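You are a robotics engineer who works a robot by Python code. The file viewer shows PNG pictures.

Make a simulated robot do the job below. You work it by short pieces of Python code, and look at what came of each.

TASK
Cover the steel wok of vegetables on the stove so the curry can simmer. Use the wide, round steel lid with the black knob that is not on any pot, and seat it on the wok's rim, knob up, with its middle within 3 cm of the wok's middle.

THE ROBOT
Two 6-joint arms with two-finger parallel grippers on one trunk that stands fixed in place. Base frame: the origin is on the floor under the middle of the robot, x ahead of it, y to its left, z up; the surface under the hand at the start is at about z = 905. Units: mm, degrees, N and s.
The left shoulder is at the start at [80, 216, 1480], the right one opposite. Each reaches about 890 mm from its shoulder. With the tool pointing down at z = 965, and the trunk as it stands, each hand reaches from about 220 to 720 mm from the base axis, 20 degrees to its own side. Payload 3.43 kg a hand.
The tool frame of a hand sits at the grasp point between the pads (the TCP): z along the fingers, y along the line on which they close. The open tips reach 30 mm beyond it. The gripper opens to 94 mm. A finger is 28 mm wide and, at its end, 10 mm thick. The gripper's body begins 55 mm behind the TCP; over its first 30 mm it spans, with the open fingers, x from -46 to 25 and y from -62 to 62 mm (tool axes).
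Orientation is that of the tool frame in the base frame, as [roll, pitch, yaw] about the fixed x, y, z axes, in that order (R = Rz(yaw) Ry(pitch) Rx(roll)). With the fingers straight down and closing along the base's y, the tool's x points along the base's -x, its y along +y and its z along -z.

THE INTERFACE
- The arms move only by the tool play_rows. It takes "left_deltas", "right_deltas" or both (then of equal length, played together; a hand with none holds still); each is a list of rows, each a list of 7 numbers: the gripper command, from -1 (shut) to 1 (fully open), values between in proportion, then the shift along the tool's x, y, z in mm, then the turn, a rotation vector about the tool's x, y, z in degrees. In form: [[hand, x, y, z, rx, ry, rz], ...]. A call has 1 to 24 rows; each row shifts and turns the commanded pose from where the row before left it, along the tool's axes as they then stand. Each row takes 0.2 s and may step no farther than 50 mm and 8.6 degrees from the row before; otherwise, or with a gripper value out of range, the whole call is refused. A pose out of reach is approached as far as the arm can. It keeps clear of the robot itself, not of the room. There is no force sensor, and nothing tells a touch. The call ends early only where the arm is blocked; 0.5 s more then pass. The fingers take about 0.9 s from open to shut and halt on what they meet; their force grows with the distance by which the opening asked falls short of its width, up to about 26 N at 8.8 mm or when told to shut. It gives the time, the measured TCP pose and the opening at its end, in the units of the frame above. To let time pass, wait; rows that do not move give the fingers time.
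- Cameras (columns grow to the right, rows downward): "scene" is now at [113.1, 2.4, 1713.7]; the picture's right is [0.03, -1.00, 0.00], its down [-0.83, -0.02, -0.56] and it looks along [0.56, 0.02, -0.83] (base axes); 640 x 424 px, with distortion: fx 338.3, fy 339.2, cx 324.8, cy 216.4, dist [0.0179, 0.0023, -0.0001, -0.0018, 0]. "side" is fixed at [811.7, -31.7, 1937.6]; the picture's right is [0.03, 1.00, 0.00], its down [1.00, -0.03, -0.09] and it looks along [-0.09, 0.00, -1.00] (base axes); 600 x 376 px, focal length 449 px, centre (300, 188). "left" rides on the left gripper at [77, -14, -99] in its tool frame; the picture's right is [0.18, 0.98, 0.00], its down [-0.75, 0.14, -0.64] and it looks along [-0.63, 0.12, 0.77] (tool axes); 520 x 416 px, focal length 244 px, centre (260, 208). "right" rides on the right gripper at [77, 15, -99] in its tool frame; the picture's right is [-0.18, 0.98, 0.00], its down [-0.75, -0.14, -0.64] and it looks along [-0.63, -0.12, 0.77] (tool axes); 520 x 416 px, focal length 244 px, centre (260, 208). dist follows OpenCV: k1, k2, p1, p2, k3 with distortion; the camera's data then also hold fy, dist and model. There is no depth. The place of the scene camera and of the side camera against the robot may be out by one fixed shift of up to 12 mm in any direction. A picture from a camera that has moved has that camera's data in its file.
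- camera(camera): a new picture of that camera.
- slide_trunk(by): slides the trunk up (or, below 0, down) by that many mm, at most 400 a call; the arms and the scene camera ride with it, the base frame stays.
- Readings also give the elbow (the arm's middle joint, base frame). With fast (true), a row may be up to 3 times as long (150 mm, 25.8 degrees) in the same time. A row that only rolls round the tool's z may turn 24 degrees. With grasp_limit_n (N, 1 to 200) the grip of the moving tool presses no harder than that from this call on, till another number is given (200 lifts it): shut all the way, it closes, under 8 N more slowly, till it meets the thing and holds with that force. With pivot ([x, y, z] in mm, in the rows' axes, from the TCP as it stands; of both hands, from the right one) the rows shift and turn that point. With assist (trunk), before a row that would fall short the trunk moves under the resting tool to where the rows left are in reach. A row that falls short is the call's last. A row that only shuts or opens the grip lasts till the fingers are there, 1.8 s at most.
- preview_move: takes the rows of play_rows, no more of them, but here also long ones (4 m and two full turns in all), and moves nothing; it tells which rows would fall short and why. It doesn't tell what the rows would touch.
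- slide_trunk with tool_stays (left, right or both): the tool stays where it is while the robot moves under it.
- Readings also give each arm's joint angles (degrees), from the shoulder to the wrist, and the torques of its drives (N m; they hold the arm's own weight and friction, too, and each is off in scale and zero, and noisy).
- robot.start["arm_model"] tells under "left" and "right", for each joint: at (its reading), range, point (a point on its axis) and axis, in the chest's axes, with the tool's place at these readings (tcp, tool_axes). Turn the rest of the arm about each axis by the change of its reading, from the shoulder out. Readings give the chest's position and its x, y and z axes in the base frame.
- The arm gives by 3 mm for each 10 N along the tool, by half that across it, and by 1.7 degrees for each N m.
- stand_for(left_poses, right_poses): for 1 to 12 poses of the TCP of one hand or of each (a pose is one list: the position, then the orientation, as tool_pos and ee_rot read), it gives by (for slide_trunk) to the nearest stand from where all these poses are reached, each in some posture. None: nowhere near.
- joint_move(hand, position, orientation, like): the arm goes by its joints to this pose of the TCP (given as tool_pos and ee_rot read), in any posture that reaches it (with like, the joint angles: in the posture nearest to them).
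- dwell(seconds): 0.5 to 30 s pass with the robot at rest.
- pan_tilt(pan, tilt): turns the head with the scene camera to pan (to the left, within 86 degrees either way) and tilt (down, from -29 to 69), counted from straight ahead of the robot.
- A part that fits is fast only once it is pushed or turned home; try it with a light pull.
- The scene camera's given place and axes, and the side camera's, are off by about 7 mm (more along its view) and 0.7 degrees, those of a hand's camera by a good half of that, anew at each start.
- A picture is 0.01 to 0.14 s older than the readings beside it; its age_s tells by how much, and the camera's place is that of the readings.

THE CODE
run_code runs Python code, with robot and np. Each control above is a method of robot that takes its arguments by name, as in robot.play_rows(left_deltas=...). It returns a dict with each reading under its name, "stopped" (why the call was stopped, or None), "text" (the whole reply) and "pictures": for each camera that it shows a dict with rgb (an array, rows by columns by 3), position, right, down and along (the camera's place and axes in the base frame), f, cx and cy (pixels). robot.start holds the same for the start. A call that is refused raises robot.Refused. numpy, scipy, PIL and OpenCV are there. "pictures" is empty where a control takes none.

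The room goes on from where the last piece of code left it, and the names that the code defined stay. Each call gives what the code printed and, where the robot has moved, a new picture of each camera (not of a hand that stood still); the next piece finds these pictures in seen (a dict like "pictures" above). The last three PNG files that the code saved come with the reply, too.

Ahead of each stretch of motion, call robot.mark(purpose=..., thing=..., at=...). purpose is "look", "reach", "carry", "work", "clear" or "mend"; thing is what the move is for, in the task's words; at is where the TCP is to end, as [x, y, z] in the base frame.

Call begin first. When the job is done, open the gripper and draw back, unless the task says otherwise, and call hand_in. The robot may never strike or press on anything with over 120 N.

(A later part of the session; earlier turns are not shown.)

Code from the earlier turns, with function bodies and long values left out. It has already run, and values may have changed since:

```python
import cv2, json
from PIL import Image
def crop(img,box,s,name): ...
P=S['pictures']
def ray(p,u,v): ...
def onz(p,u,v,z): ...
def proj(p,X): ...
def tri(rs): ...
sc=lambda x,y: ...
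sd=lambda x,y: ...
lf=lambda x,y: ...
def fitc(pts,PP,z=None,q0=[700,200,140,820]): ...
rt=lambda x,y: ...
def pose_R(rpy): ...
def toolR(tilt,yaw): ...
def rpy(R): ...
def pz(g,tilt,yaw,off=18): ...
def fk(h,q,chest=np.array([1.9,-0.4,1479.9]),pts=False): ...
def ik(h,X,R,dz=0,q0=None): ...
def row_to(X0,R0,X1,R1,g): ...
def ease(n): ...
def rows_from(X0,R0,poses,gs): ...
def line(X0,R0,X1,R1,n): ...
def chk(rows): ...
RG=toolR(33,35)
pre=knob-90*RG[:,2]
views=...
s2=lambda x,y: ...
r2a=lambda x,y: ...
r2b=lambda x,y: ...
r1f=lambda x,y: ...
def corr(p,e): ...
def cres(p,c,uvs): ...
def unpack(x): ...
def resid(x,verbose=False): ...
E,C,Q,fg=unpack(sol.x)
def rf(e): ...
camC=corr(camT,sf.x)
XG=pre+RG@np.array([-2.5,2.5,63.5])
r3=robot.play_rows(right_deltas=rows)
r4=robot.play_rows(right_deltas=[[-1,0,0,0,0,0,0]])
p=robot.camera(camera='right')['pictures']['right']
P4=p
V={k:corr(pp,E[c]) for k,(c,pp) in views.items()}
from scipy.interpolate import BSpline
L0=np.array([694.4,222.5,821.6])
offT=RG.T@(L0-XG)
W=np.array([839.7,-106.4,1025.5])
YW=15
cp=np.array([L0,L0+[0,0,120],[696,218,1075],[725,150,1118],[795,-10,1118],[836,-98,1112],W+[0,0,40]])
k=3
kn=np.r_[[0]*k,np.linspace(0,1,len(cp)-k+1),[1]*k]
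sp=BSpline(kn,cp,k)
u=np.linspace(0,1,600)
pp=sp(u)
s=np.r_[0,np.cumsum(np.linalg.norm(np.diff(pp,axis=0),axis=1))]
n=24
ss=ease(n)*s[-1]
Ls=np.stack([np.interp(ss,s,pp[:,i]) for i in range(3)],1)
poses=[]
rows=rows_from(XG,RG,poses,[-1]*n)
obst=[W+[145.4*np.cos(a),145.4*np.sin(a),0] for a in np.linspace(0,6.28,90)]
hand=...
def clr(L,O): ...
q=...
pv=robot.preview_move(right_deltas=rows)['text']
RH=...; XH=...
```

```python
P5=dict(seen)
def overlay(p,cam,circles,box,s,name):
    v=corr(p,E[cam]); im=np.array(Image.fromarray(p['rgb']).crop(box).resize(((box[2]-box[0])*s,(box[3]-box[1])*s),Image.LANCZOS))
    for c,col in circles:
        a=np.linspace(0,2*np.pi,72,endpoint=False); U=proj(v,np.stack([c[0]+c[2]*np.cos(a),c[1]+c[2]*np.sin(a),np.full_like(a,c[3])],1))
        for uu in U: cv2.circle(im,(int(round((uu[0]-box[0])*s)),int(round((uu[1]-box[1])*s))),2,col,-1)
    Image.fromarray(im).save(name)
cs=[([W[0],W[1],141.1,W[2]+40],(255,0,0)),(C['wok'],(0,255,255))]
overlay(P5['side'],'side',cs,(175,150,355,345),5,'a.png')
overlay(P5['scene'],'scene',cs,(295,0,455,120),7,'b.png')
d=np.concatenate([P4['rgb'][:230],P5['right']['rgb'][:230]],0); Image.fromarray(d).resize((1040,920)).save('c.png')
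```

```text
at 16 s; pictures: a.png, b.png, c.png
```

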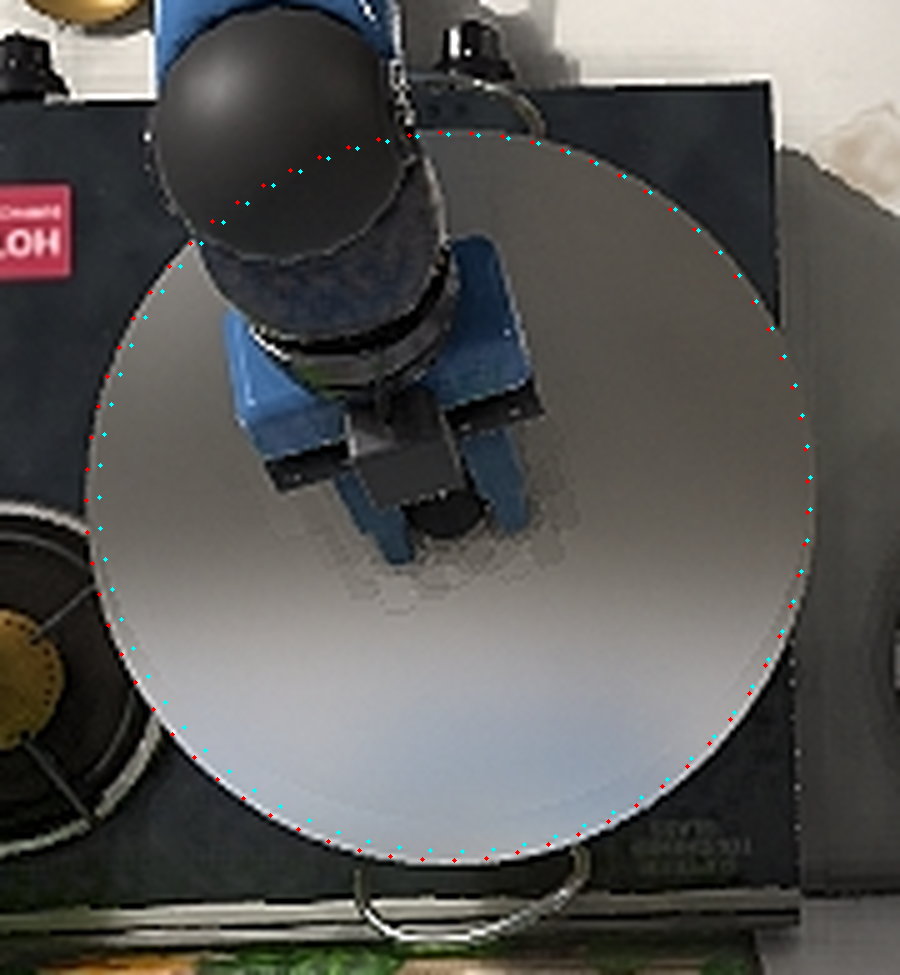

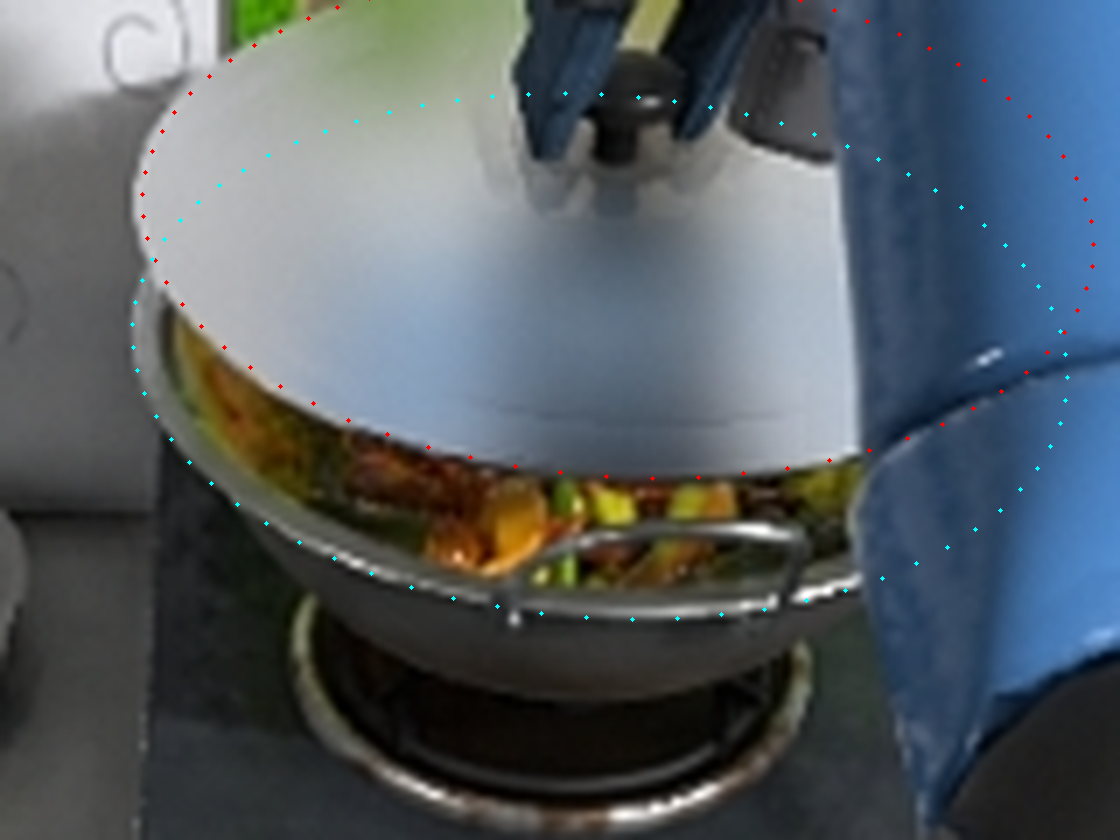

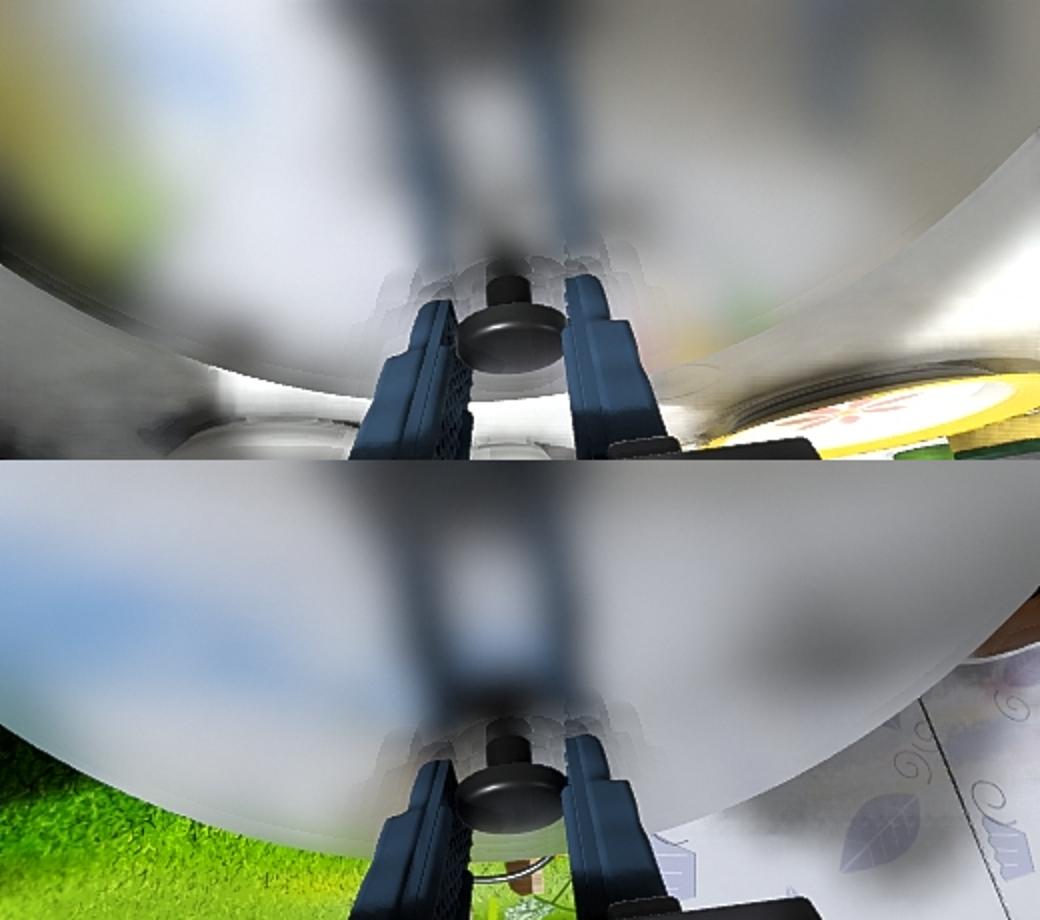

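```python
XP=XH+np.array([0.3,-0.8,-42])
robot.mark(purpose="carry",thing="steel lid with the black knob",at=[float(v) for v in XP])
r6=robot.play_rows(right_deltas=rows_from(XH,RH,line(XH,RH,XP,RH,7),[-1]*7)); print(XP); print(r6['text'])
P6={c:robot.camera(camera=c)['pictures'][c] for c in ('right','side','scene')}
cs=[([W[0],W[1],141.1,W[2]+1],(255,0,0)),(C['wok'],(0,255,255))]
overlay(P6['side'],'side',cs,(175,150,355,345),5,'a.png')
crop(P6['scene']['rgb'],(295,0,455,120),7,'b.png')
d=np.concatenate([P5['right']['rgb'][:230],P6['right']['rgb'][:230]],0); Image.fromarray(d).resize((1040,920)).save('c.png')
```

```text
[ 832.5 -110.4 1070.5]
time: 17.9
left_tool_pos: [632.5, 534.0, 996.5]
left_ee_rot: [-180.0, 28.0, -150.1]
left_opening: 93.8
left_joint angles: [29.9, 46.9, 0.0, 87.7, 0.0, -106.5, 0.0]
left_joint torques: [-0.75, 31.26, 1.17, 3.22, 0.04, 0.11, -0.14]
left_elbow: [331.6, 357.7, 982.3]
right_tool_pos: [831.3, -109.6, 1077.5]
right_ee_rot: [-179.9, 33.4, -165.1]
right_opening: 33.1
right_joint angles: [-6.9, 71.2, 0.0, 49.3, 4.3, -87.4, -6.9]
right_joint torques: [1.29, 26.78, 0.82, 6.44, 0.28, 0.15, -0.12]
right_elbow: [434.0, -172.6, 1120.9]
right joints allow a turn about the tool's z of: [180.0, -160.0]
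trunk travel left (down, up): [-531.0, 309.0]
chest position: [-1.6, 0.0, 1201.9]
chest axes: [[1.0, -0.0001, 0.0007], [0.0001, 1.0, -0.0001], [-0.0007, 0.0001, 1.0]]
head pan, tilt: [1.6, 55.8]
at 18 s; pictures: scene, right, side, a.png, b.png, c.png
```

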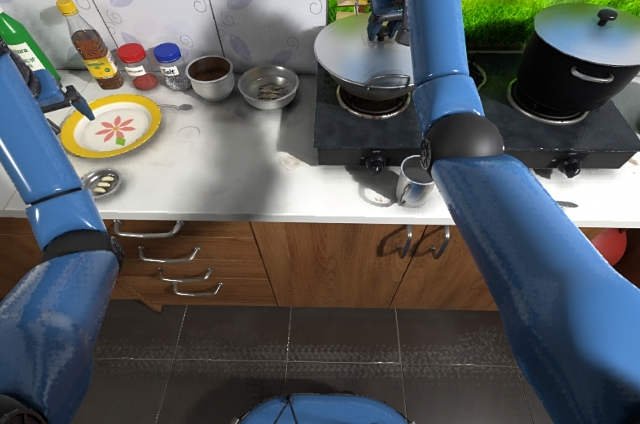

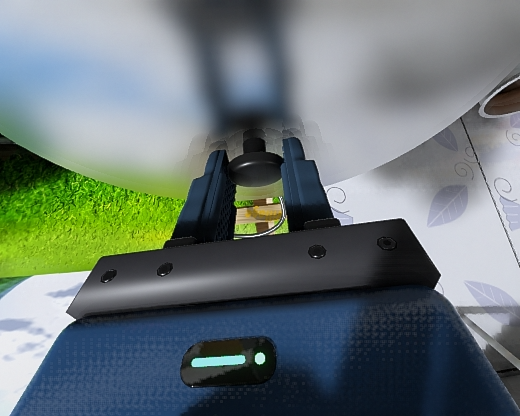

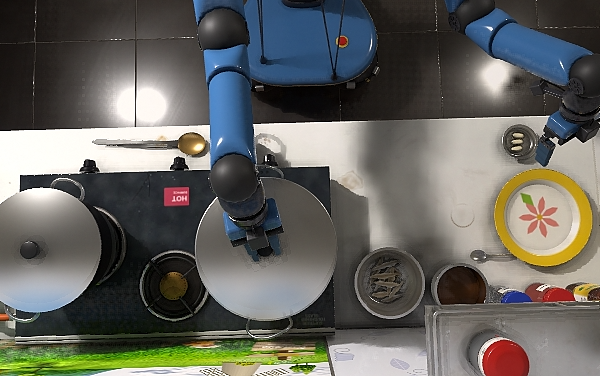

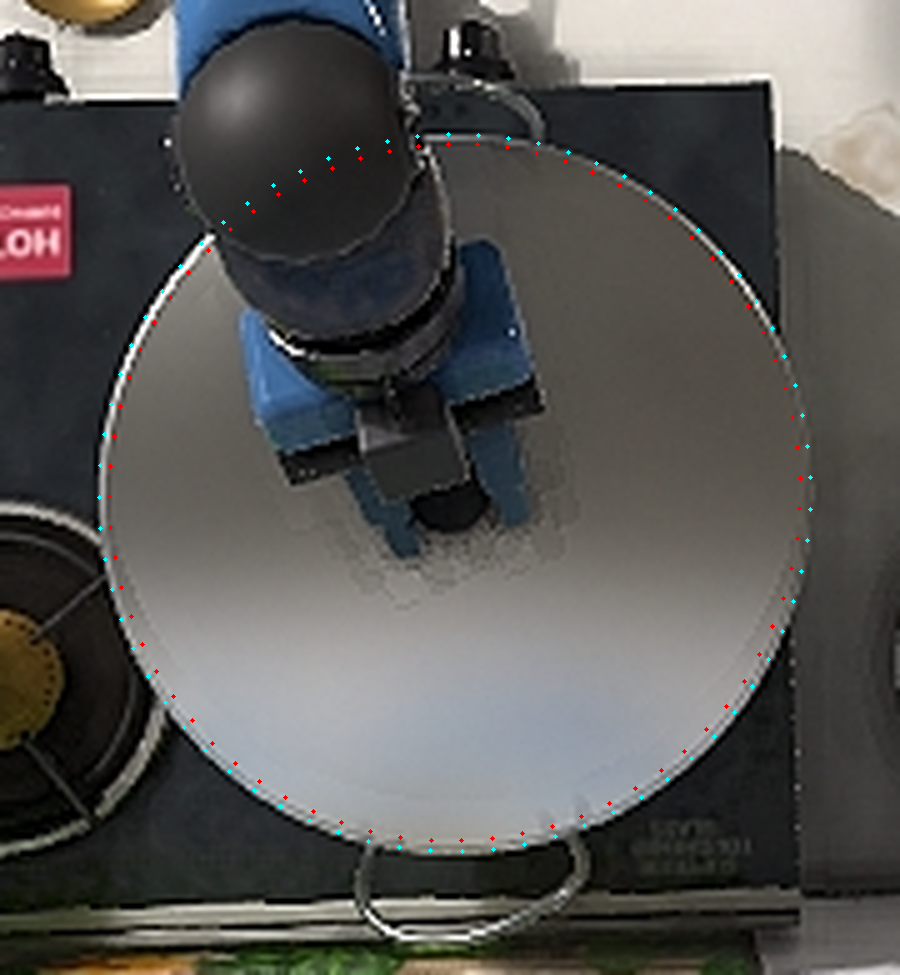

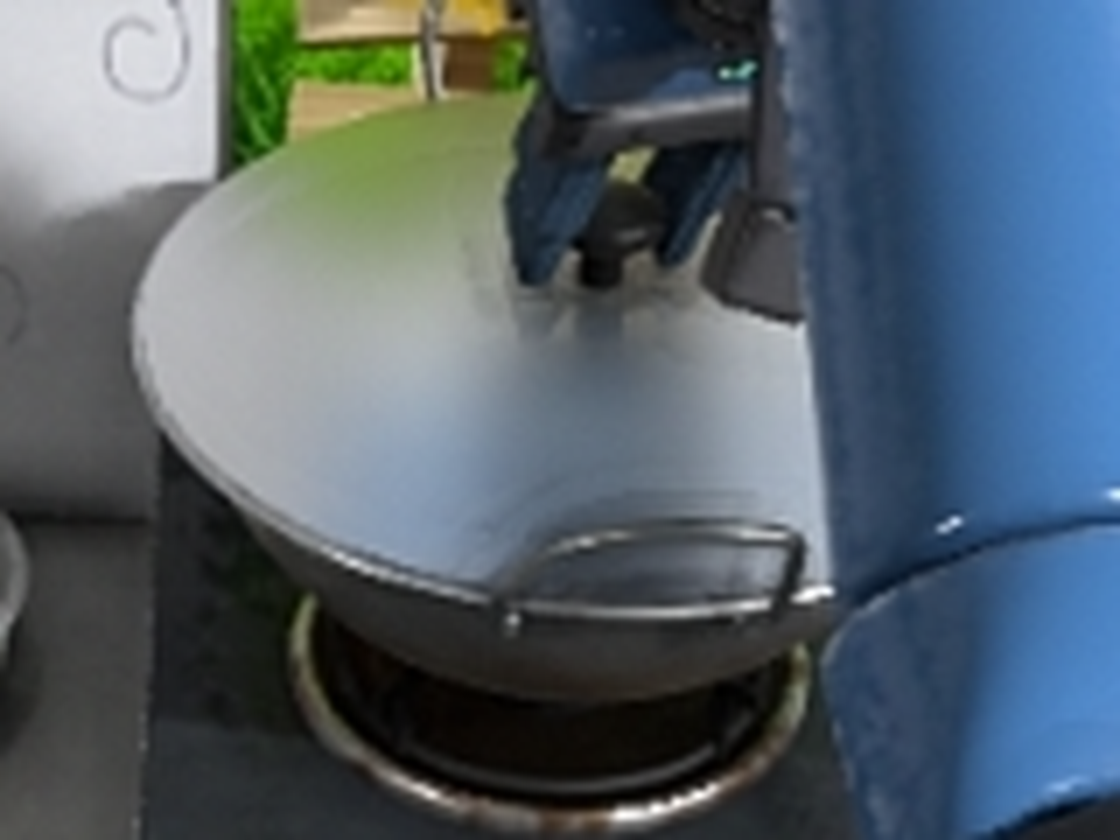

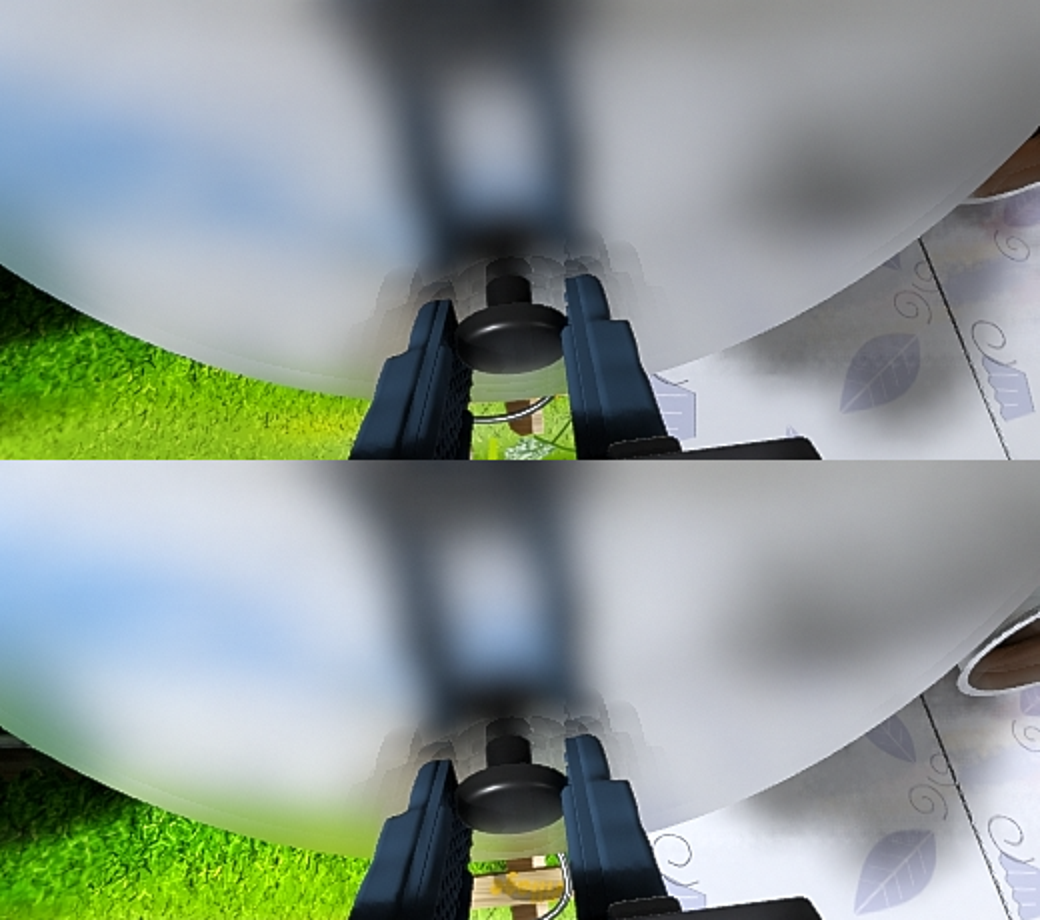

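```python
XE=np.array([715.,-145,1190]); RE=toolR(39,13)
X1=XP+[0,0,5.5]
poses=[(X1,RH),(X1,RH)]+line(X1,RH,XE,RE,9)
rows=rows_from(XP,RH,poses,[-1]+[1]*10); rows[1]=[1,0,0,0,0,0,0]
pv=robot.preview_move(right_deltas=rows)['text']; print(chk(rows),pv)
if 'every row is in reach' in pv:
    robot.mark(purpose="clear",thing="steel lid with the black knob",at=[float(v) for v in XE])
    r7=robot.play_rows(right_deltas=rows); print(r7['text'])
    P7={c:robot.camera(camera=c)['pictures'][c] for c in ('right','side','scene')}
    overlay(P7['side'],'side',cs,(175,150,355,345),5,'a.png')
    crop(P7['scene']['rgb'],(295,0,455,120),7,'b.png')
    d=np.concatenate([P['side']['rgb'],P7['side']['rgb']],0); Image.fromarray(d).resize((900,1128)).save('c.png')
```

```text
(11, np.float64(29.1), np.float64(1.1)) right hand would fall short: row 11 (row 11: joint 5 at its end (1 is at the shoulder); short by 7.0 mm and 0.0 degrees; the last pose is in reach with the trunk moved by 50.0 mm; with assist the robot looks for a place from which the rows are in reach)
at 18 s; pictures: scene, side
```

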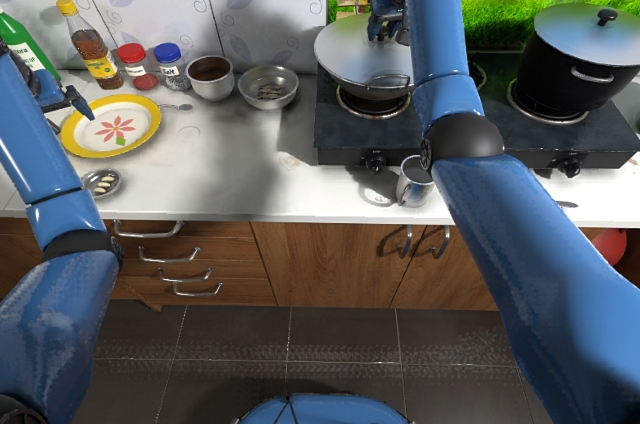

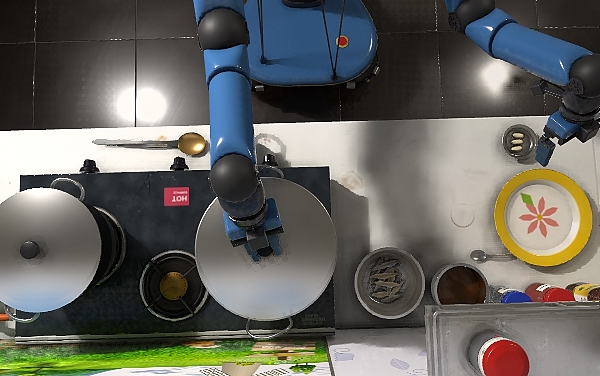

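```python
XE=np.array([730.,-140,1195]); RE=toolR(46,13)
poses=[(X1,RH),(X1,RH)]+line(X1,RH,XE,RE,9)
rows=rows_from(XP,RH,poses,[-1]+[1]*10); rows[1]=[1,0,0,0,0,0,0]
print([ (X+R@np.array([77,15,-99])).round().tolist() for X,R in poses[1::2]])
pv=robot.preview_move(right_deltas=rows)['text']; print(chk(rows),pv)
if 'every row is in reach' in pv:
    robot.mark(purpose="clear",thing="steel lid with the black knob",at=[float(v) for v in XE])
    r7=robot.play_rows(right_deltas=rows); print(r7['text'])
    P7={c:robot.camera(camera=c)['pictures'][c] for c in ('right','side','scene')}
    overlay(P7['side'],'side',cs,(175,150,355,345),5,'a.png')
    crop(P7['scene']['rgb'],(295,0,455,120),7,'b.png')
    d=np.concatenate([P['side']['rgb'],P7['side']['rgb']],0); Image.fromarray(d).resize((900,1128)).save('c.png')
```

```text
[[714.0, -127.0, 1117.0], [701.0, -130.0, 1128.0], [668.0, -138.0, 1155.0], [632.0, -147.0, 1186.0], [608.0, -153.0, 1206.0]]
(11, np.float64(27.8), np.float64(2.3)) every row is in reach
time: 21.2
left_tool_pos: [633.6, 534.0, 994.9]
left_ee_rot: [-180.0, 28.0, -150.1]
left_opening: 93.8
left_joint angles: [29.9, 46.9, 0.0, 87.7, 0.0, -106.6, 0.0]
left_joint torques: [-0.86, 31.91, 1.32, 3.26, 0.05, 0.08, -0.12]
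left_elbow: [331.6, 357.7, 982.3]
right_tool_pos: [729.6, -140.5, 1196.4]
right_ee_rot: [179.8, 45.8, -167.1]
right_opening: 93.9
right_joint angles: [-4.6, 62.7, 0.0, 92.0, 6.6, -109.2, -3.7]
right_joint torques: [0.87, 28.77, 1.11, 7.59, 0.18, 1.09, -0.05]
right_elbow: [417.4, -188.8, 1068.3]
right joints allow a turn about the tool's z of: [170.0, -160.0]
trunk travel left (down, up): [-531.0, 309.0]
chest position: [0.6, 0.1, 1201.4]
chest axes: [[1.0, 0.0, -0.0004], [0.0, 1.0, -0.0001], [0.0004, 0.0001, 1.0]]
head pan, tilt: [1.6, 55.8]
at 21 s; pictures: scene, right, side, a.png, b.png, c.png
```

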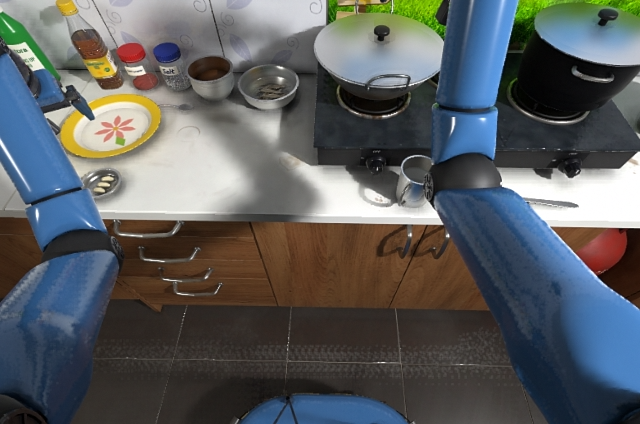

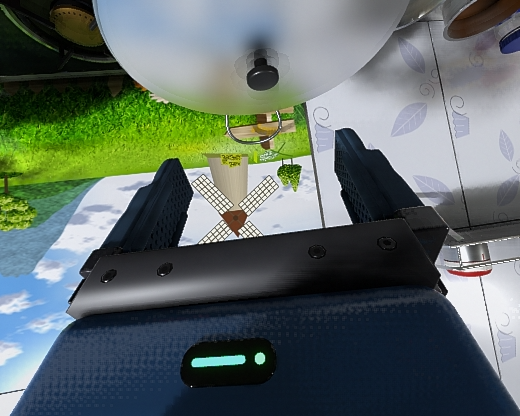

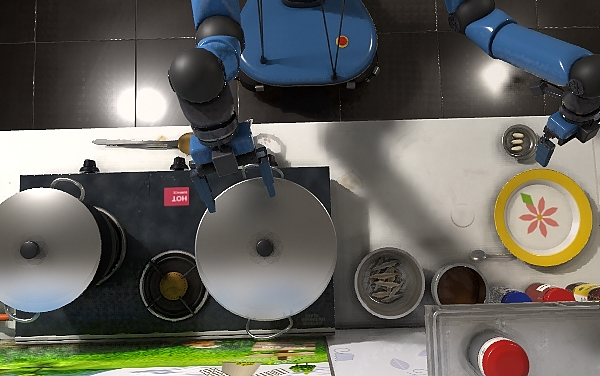

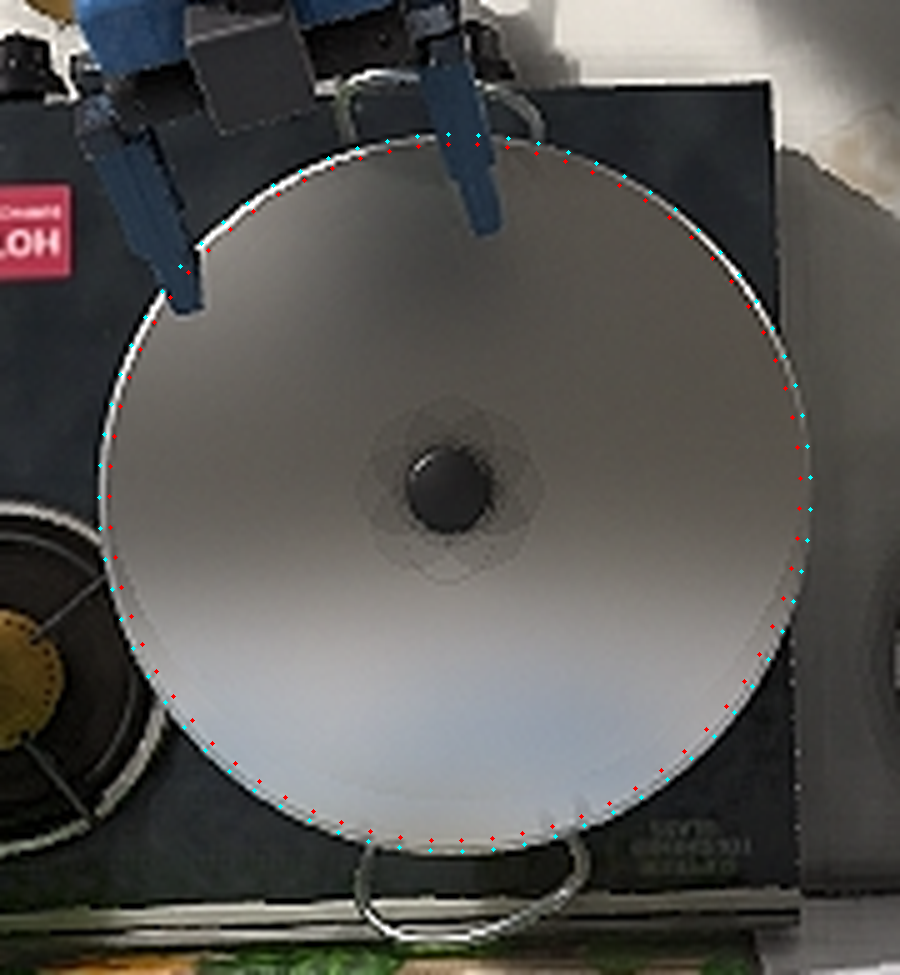

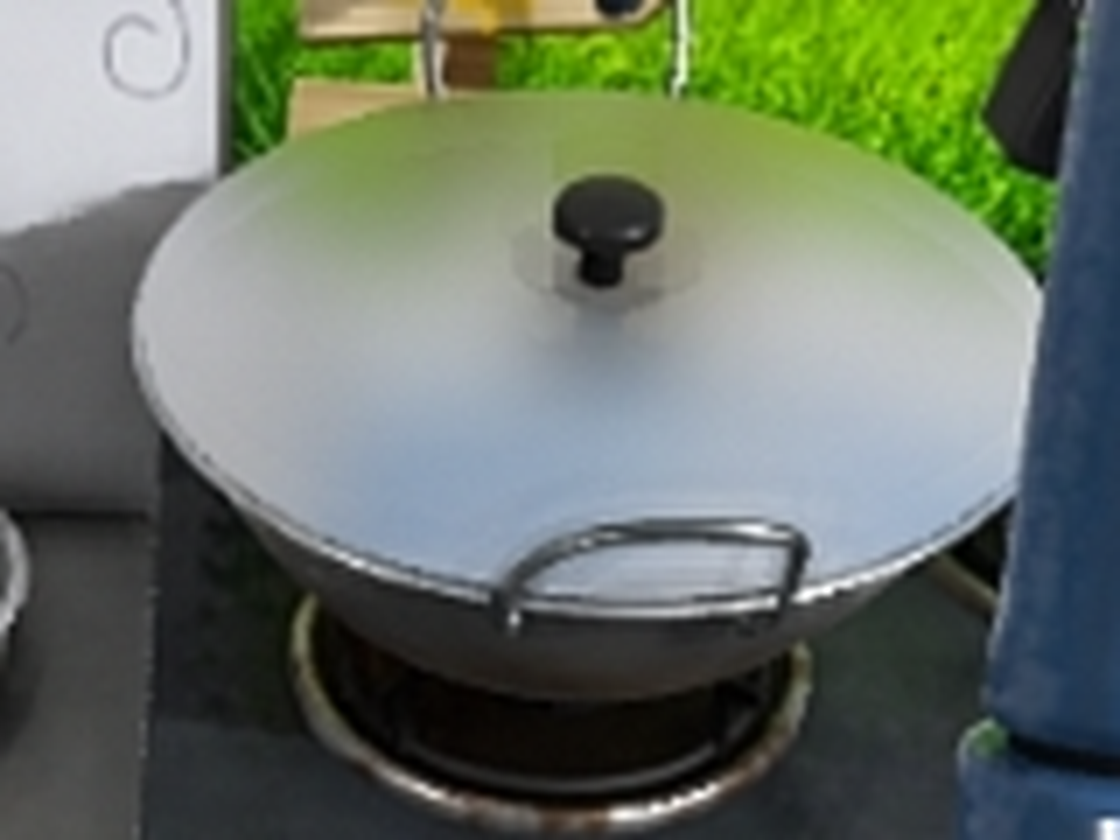

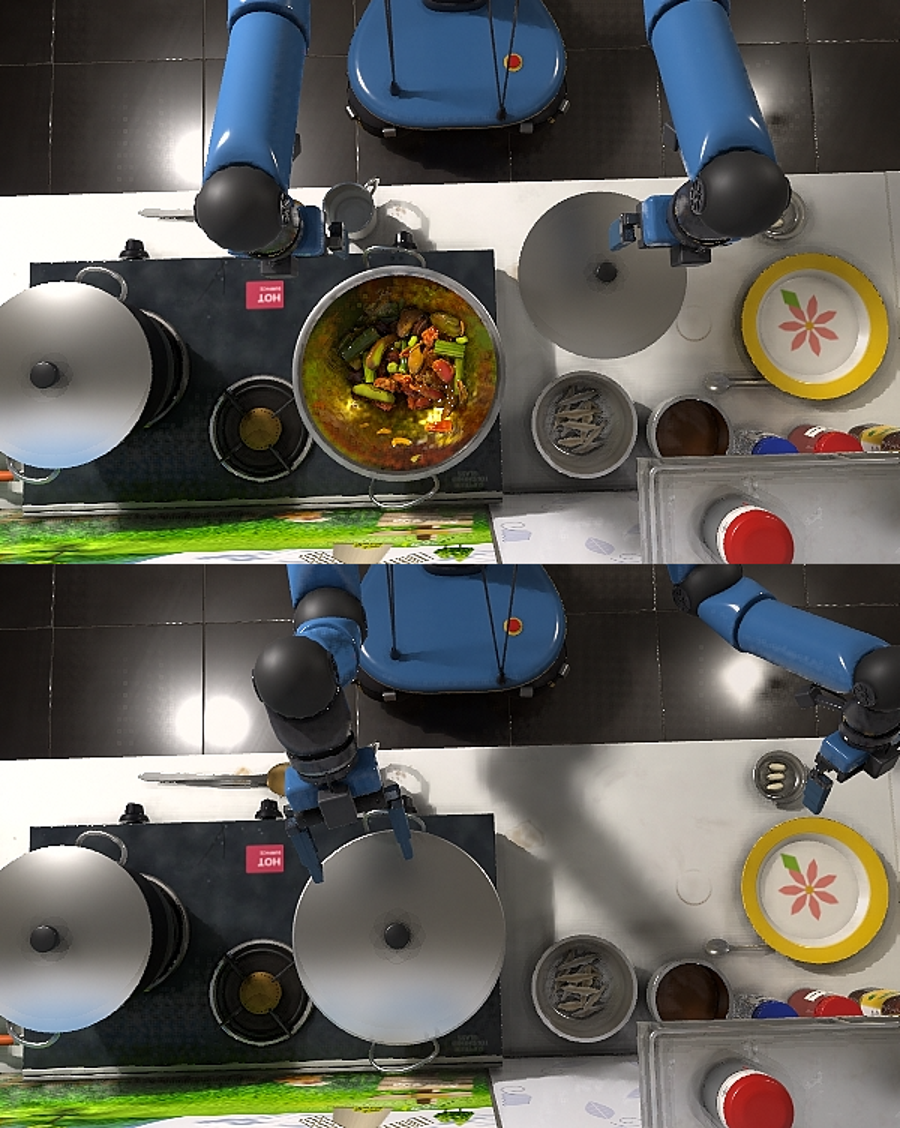

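```python
kk,e=tri([ray(corr(P7['side'],E['side']),175+448/5,150+490/5),ray(corr(P7['scene'],E['scene']),295+609/7,205/7),ray(corr(P7['right'],E['right']),262.5,79)])
print(kk,np.round(e,1),'offset from wok middle',np.linalg.norm(kk[:2]-W[:2]).round(1),'knob top above rim',(kk[2]-W[2]).round(1))
```

```text
[ 839.5 -106.  1061.9] [0.2 1.4 1.5] offset from wok middle 0.5 knob top above rim 36.4
at 21 s; pictures: none, as the robot has not moved
```

Request:
hand_in()

```text
Handed in.
```

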